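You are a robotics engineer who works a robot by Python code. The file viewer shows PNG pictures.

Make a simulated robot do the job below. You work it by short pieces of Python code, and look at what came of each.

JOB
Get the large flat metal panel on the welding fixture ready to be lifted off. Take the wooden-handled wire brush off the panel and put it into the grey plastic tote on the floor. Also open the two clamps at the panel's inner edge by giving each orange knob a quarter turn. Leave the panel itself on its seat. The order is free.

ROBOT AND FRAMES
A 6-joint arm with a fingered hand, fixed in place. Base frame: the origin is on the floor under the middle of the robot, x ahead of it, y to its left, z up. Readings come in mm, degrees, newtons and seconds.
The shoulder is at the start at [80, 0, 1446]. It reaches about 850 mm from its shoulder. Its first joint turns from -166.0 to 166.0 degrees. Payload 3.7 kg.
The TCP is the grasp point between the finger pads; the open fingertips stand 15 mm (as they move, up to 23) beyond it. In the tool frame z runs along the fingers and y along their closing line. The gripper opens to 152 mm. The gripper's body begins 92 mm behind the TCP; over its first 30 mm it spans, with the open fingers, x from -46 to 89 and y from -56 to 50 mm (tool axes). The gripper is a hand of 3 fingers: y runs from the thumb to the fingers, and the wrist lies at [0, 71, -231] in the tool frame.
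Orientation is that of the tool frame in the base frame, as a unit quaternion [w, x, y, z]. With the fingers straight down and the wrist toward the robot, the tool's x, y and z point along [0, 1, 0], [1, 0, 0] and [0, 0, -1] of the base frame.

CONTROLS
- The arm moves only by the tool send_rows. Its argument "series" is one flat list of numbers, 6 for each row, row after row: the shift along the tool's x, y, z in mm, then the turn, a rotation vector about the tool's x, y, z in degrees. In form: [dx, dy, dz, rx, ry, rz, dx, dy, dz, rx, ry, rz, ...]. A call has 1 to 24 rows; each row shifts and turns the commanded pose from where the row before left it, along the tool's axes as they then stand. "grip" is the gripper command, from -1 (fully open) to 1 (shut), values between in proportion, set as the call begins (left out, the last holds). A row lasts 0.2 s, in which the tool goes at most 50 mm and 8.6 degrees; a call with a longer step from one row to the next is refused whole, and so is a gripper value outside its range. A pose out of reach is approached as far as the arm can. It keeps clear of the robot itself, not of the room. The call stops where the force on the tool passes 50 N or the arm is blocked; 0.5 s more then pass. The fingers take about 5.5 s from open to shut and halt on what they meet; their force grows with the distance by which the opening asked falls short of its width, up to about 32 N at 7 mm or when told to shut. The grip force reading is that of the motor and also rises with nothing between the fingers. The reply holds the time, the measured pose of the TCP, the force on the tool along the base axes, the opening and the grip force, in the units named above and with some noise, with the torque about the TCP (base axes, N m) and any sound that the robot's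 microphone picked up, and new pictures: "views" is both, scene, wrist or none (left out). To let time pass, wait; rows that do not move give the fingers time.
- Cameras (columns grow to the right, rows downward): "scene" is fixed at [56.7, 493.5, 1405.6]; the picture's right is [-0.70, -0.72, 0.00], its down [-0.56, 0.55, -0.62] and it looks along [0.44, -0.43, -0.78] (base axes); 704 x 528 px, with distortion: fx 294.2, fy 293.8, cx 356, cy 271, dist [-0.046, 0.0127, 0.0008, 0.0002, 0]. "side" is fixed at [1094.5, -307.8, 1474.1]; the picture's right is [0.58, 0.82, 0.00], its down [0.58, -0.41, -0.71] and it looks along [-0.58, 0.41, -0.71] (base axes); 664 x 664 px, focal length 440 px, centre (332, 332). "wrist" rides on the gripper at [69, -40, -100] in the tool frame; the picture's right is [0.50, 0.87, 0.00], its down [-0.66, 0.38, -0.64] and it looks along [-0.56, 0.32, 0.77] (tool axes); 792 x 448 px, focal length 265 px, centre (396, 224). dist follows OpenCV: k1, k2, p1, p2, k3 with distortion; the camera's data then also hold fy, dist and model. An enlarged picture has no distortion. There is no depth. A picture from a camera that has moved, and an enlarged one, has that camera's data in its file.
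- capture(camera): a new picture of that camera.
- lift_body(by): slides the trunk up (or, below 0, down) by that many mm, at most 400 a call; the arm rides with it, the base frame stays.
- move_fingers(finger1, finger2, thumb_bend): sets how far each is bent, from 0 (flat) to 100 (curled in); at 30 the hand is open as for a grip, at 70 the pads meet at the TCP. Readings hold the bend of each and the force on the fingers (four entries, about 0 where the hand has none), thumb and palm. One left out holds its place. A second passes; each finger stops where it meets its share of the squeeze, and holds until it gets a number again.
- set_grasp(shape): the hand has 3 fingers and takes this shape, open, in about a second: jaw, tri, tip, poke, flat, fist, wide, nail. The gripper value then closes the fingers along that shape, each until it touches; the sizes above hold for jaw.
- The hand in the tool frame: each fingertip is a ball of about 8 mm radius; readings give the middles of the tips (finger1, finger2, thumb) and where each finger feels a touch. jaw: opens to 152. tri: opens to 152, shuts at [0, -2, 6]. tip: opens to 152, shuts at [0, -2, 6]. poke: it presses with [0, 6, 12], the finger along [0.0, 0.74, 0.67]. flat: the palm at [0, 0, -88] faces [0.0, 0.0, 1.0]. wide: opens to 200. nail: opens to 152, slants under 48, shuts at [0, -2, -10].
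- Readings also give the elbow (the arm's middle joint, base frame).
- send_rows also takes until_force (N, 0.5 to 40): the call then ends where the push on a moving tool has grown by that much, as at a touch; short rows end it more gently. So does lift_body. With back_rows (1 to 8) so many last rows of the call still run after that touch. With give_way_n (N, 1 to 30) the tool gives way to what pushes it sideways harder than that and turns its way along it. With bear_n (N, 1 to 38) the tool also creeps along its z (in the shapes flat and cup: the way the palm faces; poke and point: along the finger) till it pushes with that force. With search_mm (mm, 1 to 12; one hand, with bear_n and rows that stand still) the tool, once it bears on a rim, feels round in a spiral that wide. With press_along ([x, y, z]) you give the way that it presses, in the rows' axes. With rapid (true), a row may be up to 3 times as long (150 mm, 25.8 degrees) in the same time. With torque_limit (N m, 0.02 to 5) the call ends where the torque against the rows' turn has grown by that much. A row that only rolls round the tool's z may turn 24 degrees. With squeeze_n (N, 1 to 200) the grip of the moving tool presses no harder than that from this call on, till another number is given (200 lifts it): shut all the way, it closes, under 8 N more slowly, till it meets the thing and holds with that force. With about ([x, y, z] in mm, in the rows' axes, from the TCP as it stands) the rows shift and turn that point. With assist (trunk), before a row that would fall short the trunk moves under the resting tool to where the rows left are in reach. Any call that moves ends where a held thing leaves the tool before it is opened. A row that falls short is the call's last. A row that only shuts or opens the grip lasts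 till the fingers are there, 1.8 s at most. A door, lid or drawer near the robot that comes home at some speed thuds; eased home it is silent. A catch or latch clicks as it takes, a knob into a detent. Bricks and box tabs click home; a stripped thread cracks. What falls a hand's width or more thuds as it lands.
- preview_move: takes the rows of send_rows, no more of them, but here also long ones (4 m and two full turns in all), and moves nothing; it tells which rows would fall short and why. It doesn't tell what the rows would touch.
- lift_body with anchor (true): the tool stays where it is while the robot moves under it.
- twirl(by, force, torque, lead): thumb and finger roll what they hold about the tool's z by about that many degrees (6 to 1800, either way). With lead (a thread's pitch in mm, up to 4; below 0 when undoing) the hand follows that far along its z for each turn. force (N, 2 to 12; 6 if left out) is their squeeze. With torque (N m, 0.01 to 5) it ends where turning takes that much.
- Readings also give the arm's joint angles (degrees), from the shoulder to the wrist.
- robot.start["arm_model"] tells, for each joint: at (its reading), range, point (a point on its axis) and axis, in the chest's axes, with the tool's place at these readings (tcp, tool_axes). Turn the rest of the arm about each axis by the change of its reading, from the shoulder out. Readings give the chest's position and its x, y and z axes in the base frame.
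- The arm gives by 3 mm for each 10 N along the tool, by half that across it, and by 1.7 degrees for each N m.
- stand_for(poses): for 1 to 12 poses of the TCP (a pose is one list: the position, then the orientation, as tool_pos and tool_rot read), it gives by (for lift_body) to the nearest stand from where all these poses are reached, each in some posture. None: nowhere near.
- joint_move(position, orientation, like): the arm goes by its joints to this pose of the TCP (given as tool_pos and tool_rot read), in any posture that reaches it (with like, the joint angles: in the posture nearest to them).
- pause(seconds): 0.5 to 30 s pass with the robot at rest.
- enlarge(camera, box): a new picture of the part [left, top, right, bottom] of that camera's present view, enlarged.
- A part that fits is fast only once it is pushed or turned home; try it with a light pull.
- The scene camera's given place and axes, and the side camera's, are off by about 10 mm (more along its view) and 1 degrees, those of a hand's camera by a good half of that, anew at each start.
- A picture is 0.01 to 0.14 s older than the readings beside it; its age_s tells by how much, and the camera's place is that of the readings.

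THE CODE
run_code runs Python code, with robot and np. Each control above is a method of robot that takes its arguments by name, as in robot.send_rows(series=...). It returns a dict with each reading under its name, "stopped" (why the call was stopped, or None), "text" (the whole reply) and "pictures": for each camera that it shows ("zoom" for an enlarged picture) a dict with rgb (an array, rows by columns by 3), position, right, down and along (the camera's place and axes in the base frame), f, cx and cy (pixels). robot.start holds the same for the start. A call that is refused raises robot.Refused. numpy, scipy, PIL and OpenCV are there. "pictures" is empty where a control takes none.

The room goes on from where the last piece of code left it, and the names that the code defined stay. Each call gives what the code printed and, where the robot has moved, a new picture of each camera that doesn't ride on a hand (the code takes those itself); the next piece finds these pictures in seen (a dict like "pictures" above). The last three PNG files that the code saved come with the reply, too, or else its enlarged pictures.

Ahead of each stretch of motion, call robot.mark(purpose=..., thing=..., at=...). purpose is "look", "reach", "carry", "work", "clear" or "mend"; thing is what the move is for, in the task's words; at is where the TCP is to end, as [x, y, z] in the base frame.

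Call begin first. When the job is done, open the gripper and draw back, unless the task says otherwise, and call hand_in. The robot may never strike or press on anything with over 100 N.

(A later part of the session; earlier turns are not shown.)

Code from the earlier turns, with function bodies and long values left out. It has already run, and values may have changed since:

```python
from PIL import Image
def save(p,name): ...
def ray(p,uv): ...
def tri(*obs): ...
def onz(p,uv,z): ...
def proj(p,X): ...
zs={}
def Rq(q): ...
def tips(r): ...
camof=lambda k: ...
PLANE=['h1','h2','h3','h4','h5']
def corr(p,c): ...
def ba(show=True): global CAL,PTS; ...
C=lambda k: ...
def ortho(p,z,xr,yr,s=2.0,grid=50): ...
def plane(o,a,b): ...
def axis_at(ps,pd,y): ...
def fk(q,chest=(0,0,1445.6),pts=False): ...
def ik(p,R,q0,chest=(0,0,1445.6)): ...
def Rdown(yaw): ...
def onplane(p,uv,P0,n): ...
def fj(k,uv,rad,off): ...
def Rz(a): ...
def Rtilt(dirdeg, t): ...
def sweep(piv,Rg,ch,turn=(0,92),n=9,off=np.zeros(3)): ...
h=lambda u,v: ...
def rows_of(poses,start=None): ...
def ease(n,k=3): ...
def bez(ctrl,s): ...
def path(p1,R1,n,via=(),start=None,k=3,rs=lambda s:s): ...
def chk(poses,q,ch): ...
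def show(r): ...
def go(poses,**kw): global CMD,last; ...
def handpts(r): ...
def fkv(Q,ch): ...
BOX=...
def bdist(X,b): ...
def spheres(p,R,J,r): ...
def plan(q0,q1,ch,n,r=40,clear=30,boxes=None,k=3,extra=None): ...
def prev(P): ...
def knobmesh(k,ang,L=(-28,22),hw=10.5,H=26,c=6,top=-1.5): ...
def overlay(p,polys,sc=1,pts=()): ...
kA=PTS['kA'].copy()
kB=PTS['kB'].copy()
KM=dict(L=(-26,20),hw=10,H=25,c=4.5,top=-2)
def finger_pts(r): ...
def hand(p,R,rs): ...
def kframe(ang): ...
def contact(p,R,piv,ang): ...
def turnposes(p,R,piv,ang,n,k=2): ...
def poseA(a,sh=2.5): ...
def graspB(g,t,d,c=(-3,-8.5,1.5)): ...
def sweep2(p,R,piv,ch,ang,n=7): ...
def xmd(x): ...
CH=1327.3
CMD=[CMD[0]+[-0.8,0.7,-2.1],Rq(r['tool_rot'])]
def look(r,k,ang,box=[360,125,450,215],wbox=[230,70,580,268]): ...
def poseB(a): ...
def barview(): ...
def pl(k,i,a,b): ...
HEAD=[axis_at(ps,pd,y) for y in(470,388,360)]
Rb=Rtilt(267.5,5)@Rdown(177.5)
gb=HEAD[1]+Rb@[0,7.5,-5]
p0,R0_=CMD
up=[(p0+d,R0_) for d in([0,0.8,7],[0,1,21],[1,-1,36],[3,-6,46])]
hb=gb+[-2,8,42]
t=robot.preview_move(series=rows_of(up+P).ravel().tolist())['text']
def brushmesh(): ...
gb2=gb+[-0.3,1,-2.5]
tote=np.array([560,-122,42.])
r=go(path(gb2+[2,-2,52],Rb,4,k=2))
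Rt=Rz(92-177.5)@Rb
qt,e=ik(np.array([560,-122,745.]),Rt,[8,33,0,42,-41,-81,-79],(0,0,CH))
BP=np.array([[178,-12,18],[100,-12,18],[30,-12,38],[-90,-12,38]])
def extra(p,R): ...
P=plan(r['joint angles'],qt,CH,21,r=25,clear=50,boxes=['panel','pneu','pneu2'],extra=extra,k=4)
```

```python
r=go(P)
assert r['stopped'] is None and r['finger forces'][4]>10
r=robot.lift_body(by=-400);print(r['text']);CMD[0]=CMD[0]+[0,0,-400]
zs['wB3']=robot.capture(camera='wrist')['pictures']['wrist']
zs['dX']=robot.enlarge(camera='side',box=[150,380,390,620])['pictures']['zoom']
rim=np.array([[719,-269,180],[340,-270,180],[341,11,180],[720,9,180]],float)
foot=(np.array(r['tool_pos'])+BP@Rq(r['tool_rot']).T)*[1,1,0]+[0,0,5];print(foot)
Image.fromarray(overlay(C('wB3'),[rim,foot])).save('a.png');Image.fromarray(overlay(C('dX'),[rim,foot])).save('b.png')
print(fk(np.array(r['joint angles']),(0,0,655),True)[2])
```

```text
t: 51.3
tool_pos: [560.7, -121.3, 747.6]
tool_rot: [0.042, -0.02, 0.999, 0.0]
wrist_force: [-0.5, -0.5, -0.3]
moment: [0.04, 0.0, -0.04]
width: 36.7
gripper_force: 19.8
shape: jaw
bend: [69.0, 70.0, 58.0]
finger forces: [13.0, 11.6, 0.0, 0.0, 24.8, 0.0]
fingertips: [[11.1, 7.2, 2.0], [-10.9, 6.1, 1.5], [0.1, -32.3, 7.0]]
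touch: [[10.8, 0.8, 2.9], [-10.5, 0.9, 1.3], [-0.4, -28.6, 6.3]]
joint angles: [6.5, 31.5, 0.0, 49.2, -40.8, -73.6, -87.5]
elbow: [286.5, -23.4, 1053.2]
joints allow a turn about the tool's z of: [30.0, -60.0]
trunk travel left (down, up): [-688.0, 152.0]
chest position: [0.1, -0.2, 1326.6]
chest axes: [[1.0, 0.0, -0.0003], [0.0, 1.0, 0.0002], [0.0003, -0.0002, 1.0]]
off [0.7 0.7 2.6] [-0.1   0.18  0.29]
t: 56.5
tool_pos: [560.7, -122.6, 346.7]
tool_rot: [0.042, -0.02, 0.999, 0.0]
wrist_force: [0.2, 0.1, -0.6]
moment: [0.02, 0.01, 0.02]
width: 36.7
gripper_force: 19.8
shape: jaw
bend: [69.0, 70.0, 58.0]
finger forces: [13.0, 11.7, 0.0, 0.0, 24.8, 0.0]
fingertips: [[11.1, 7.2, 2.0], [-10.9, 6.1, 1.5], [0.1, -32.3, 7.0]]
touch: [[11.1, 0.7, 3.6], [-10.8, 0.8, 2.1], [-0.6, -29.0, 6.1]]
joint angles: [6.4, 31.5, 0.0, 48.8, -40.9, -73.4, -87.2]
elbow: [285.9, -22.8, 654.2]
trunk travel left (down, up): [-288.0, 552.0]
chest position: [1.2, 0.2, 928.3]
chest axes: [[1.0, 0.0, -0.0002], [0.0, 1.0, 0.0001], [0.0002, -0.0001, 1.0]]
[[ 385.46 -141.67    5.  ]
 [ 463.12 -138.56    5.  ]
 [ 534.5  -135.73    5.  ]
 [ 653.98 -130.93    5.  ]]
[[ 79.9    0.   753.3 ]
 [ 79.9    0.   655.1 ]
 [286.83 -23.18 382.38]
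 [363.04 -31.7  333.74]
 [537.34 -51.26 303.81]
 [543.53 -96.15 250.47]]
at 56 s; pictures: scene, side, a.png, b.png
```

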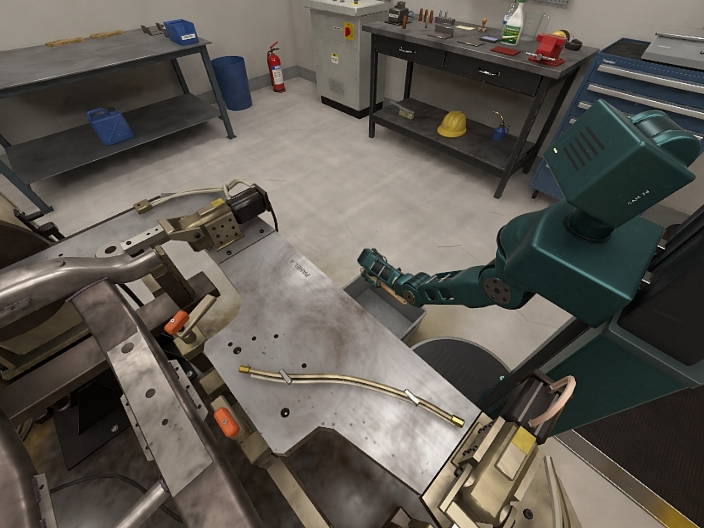

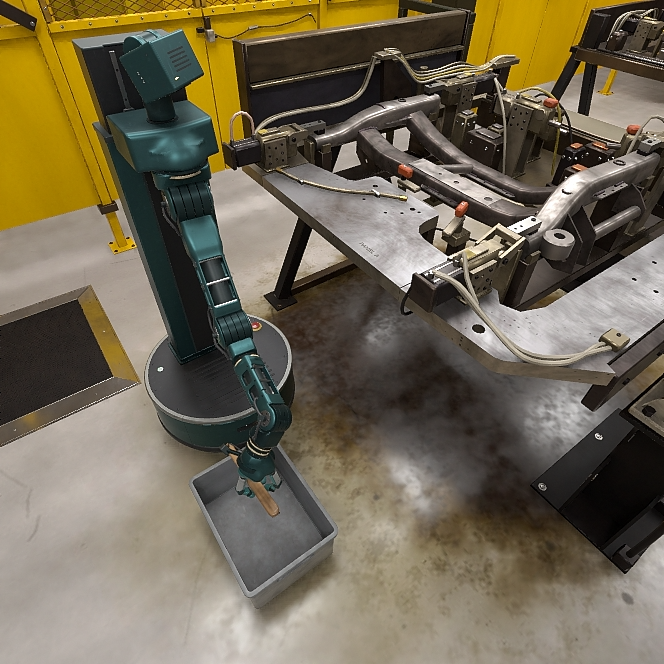

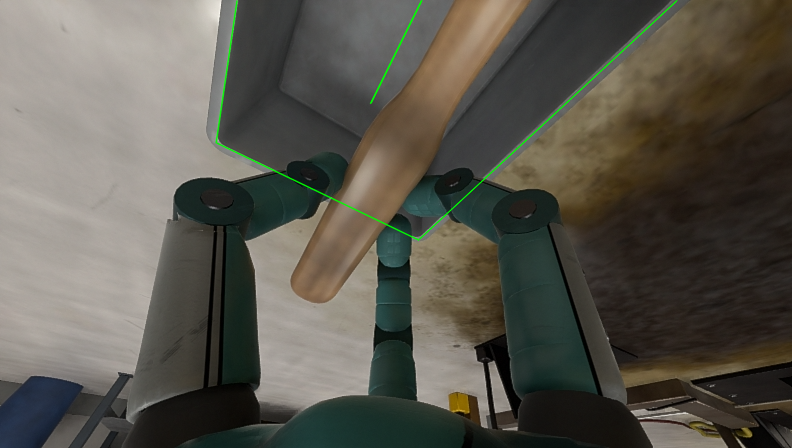

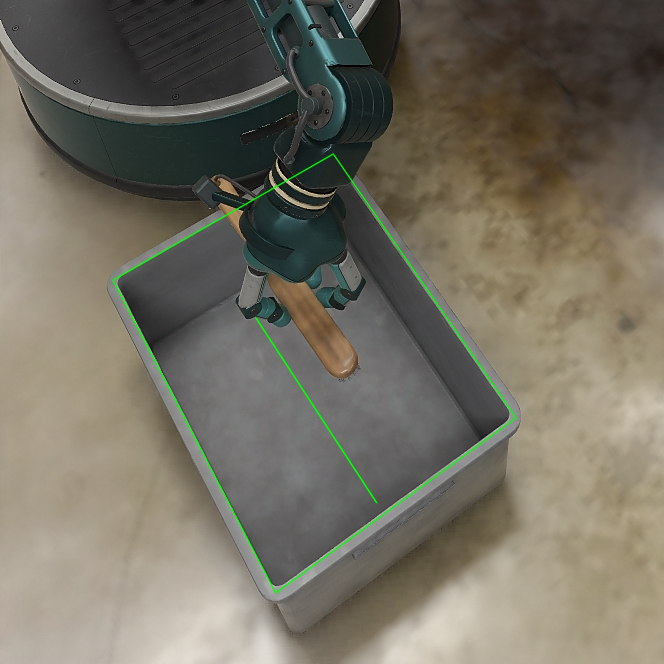

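```python
r=robot.lift_body(by=-280);print(r['text']);CMD[0]=CMD[0]+[0,0,-279]
assert r['stopped'] is None
Rt2=Rtilt(92,4)@CMD[1]
pe=np.array([563,-122,30.])
P=path(pe,Rt2,9,k=1,rs=lambda s:min(1,2.2*s))
t=robot.preview_move(series=rows_of(P).ravel().tolist())['text'];print(t)
assert t.startswith('every')
r=go(P,until_force=3)
zs['wB4']=robot.capture(camera='wrist')['pictures']['wrist'];save(zs['wB4'],'a.png')
zs['dX']=robot.enlarge(camera='side',box=[180,430,360,610])['pictures']['zoom'];save(zs['dX'],'b.png')
```

```text
t: 60.2
tool_pos: [559.6, -122.8, 68.0]
tool_rot: [0.042, -0.02, 0.999, 0.0]
wrist_force: [0.5, 0.2, -1.4]
moment: [0.05, 0.02, 0.01]
width: 36.7
gripper_force: 20.5
shape: jaw
bend: [69.0, 70.0, 58.0]
finger forces: [13.0, 11.6, 0.0, 0.1, 24.8, 0.0]
fingertips: [[11.1, 7.2, 2.0], [-10.9, 6.1, 1.5], [0.1, -32.3, 7.0]]
touch: [[11.6, 0.2, 3.1], [-11.3, 0.8, 1.2], [-0.1, -28.7, 6.1]]
joint angles: [6.4, 31.5, 0.0, 49.2, -40.9, -73.6, -87.4]
elbow: [288.4, -22.4, 375.3]
trunk travel left (down, up): [-8.0, 832.0]
chest position: [1.3, 0.4, 647.8]
chest axes: [[1.0, 0.0, -0.0001], [0.0, 1.0, 0.0001], [0.0001, -0.0001, 1.0]]
every row is in reach
fingertips at the last pose, as now bent (base frame): [[552.0, -115.0, 28.0], [574.0, -115.0, 31.0], [565.0, -155.0, 27.0]]
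t: 62.7
tool_pos: [561.5, -122.3, 36.8]
tool_rot: [0.044, -0.021, 0.998, -0.035]
wrist_force: [0.8, -0.2, 0.8]
moment: [0.02, 0.02, 0.02]
width: 36.5
gripper_force: 19.7
shape: jaw
bend: [70.0, 70.0, 58.0]
finger forces: [14.4, 11.3, 0.0, 0.0, 25.3, 0.0]
fingertips: [[10.6, 6.5, 0.7], [-10.0, 5.6, 2.0], [0.0, -34.7, 6.8]]
touch: [[11.2, 0.3, 1.4], [-10.2, 0.7, 2.1], [0.3, -29.0, 6.1]]
joint angles: [4.4, 37.3, 0.0, 29.3, -48.8, -65.2, -74.1]
elbow: [312.1, -17.0, 396.0]
joints allow a turn about the tool's z of: [0.0, -70.0]
trunk travel left (down, up): [-8.0, 832.0]
chest position: [1.2, 0.4, 648.1]
chest axes: [[1.0, 0.0, 0.0], [0.0, 1.0, 0.0], [0.0, 0.0, 1.0]]
stopped in row 9: the force on the tool changed by as much as was asked; the commanded pose now lies on the row's line, as far along as the tool got
off [-1.5 -0.3  6.8] [-0.11  0.03  0.23]
at 63 s; pictures: scene, side, a.png, b.png
```

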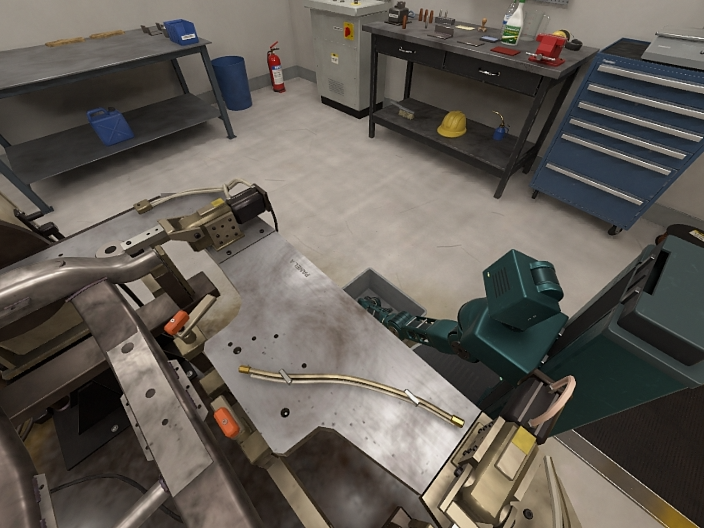

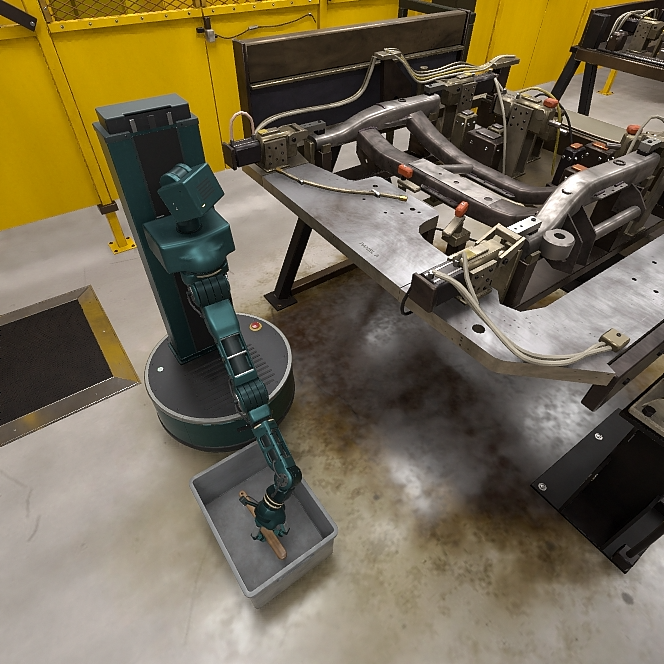

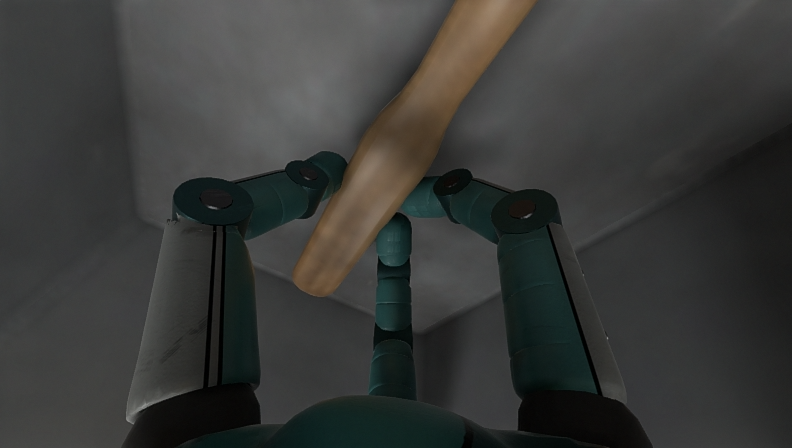

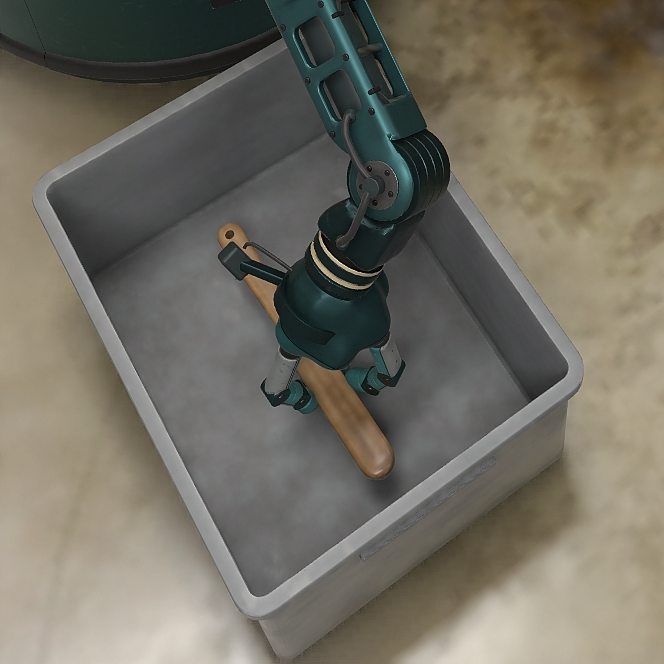

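```python
robot.mark(purpose='clear',thing='wire brush',at=(CMD[0]+[0,0,340]).round(0).tolist())
r=go([(CMD[0],CMD[1])],grip=-1)
assert max(r['finger forces'])<1 and r['width']>65
r=robot.lift_body(by=340);print(r['text'])
zs['dE']=robot.enlarge(camera='side',box=[170,425,360,615])['pictures']['zoom']
zs['sE']=robot.enlarge(camera='scene',box=[140,260,400,455])['pictures']['zoom']
Image.fromarray(overlay(C('dE'),[rim])).save('a.png')
Image.fromarray(overlay(C('sE'),knobmesh(kA,114.1,**KM)[:1]+knobmesh(kB,180,**KM)[:1],pts=[(PTS[k],5) for k in PLANE])).save('b.png')
```

```text
t: 65.0
tool_pos: [561.6, -122.4, 36.7]
tool_rot: [0.044, -0.02, 0.998, -0.035]
wrist_force: [-0.7, -0.1, 0.3]
mean force: [-0.02, -0.2, -0.15]
moment: [-0.01, -0.01, -0.01]
width: 151.7
gripper_force: 0.1
shape: jaw
bend: [30.0, 30.0, 30.0]
finger forces: [0.1, 0.0, 0.0, 0.1, 0.0, 0.0]
fingertips: [[73.0, 42.4, 5.7], [-73.6, 41.6, 6.0], [0.4, -84.9, 5.6]]
joint angles: [4.5, 37.3, 0.0, 29.4, -48.8, -65.2, -74.1]
elbow: [312.1, -17.0, 396.0]
joints allow a turn about the tool's z of: [0.0, -70.0]
trunk travel left (down, up): [-8.0, 832.0]
chest position: [1.2, 0.4, 648.1]
chest axes: [[1.0, 0.0, 0.0], [0.0, 1.0, 0.0], [0.0, 0.0, 1.0]]
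off [ 0.1 -0.1 -0.1] [ 0.01 -0.   -0.11]
t: 69.5
tool_pos: [563.5, -121.3, 376.6]
tool_rot: [0.044, -0.021, 0.998, -0.035]
wrist_force: [0.2, 0.4, -0.6]
moment: [-0.01, -0.01, -0.01]
width: 151.7
gripper_force: 0.1
shape: jaw
bend: [30.0, 30.0, 30.0]
finger forces: [0.0, 0.0, 0.0, 0.0, 0.0, 0.0]
fingertips: [[73.0, 42.4, 5.7], [-73.6, 41.6, 6.0], [-0.3, -83.4, 5.4]]
joint angles: [4.4, 37.1, 0.0, 29.4, -48.8, -65.2, -74.0]
elbow: [312.7, -18.1, 736.1]
trunk travel left (down, up): [-348.0, 492.0]
chest position: [-0.8, -0.7, 988.2]
chest axes: [[1.0, 0.0, -0.0001], [0.0, 1.0, 0.0], [0.0001, 0.0, 1.0]]
at 70 s; pictures: scene, side, a.png, b.png
```

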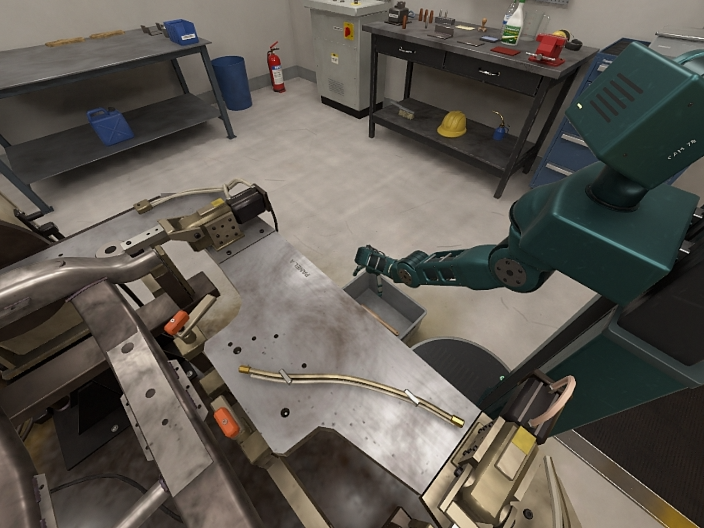

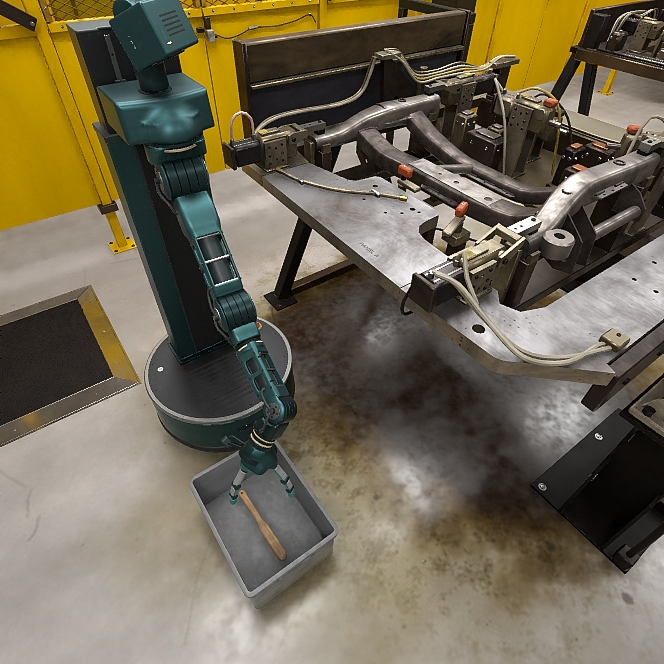

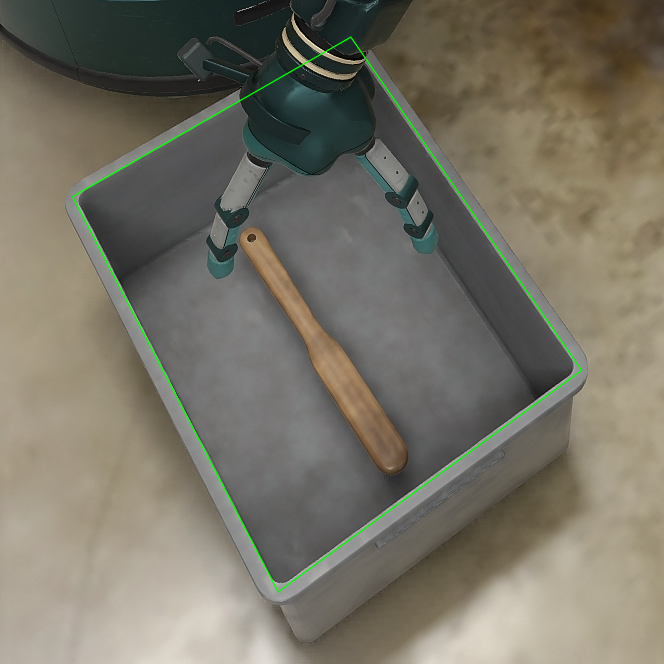

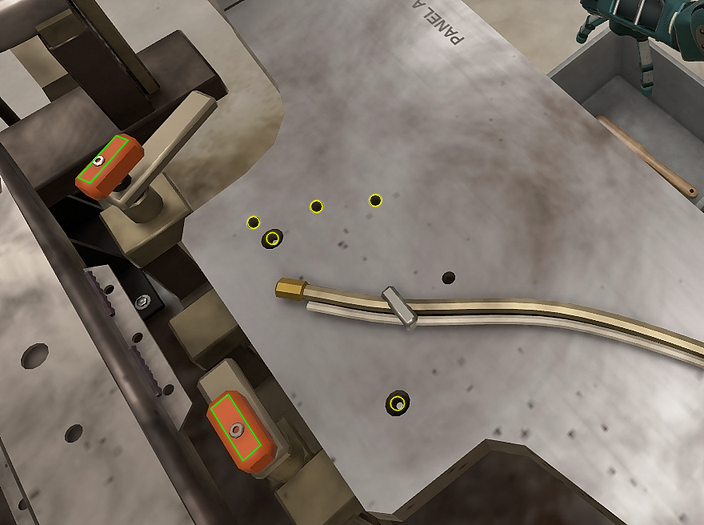

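Request:
hand_in()

```text
Handed in.
```

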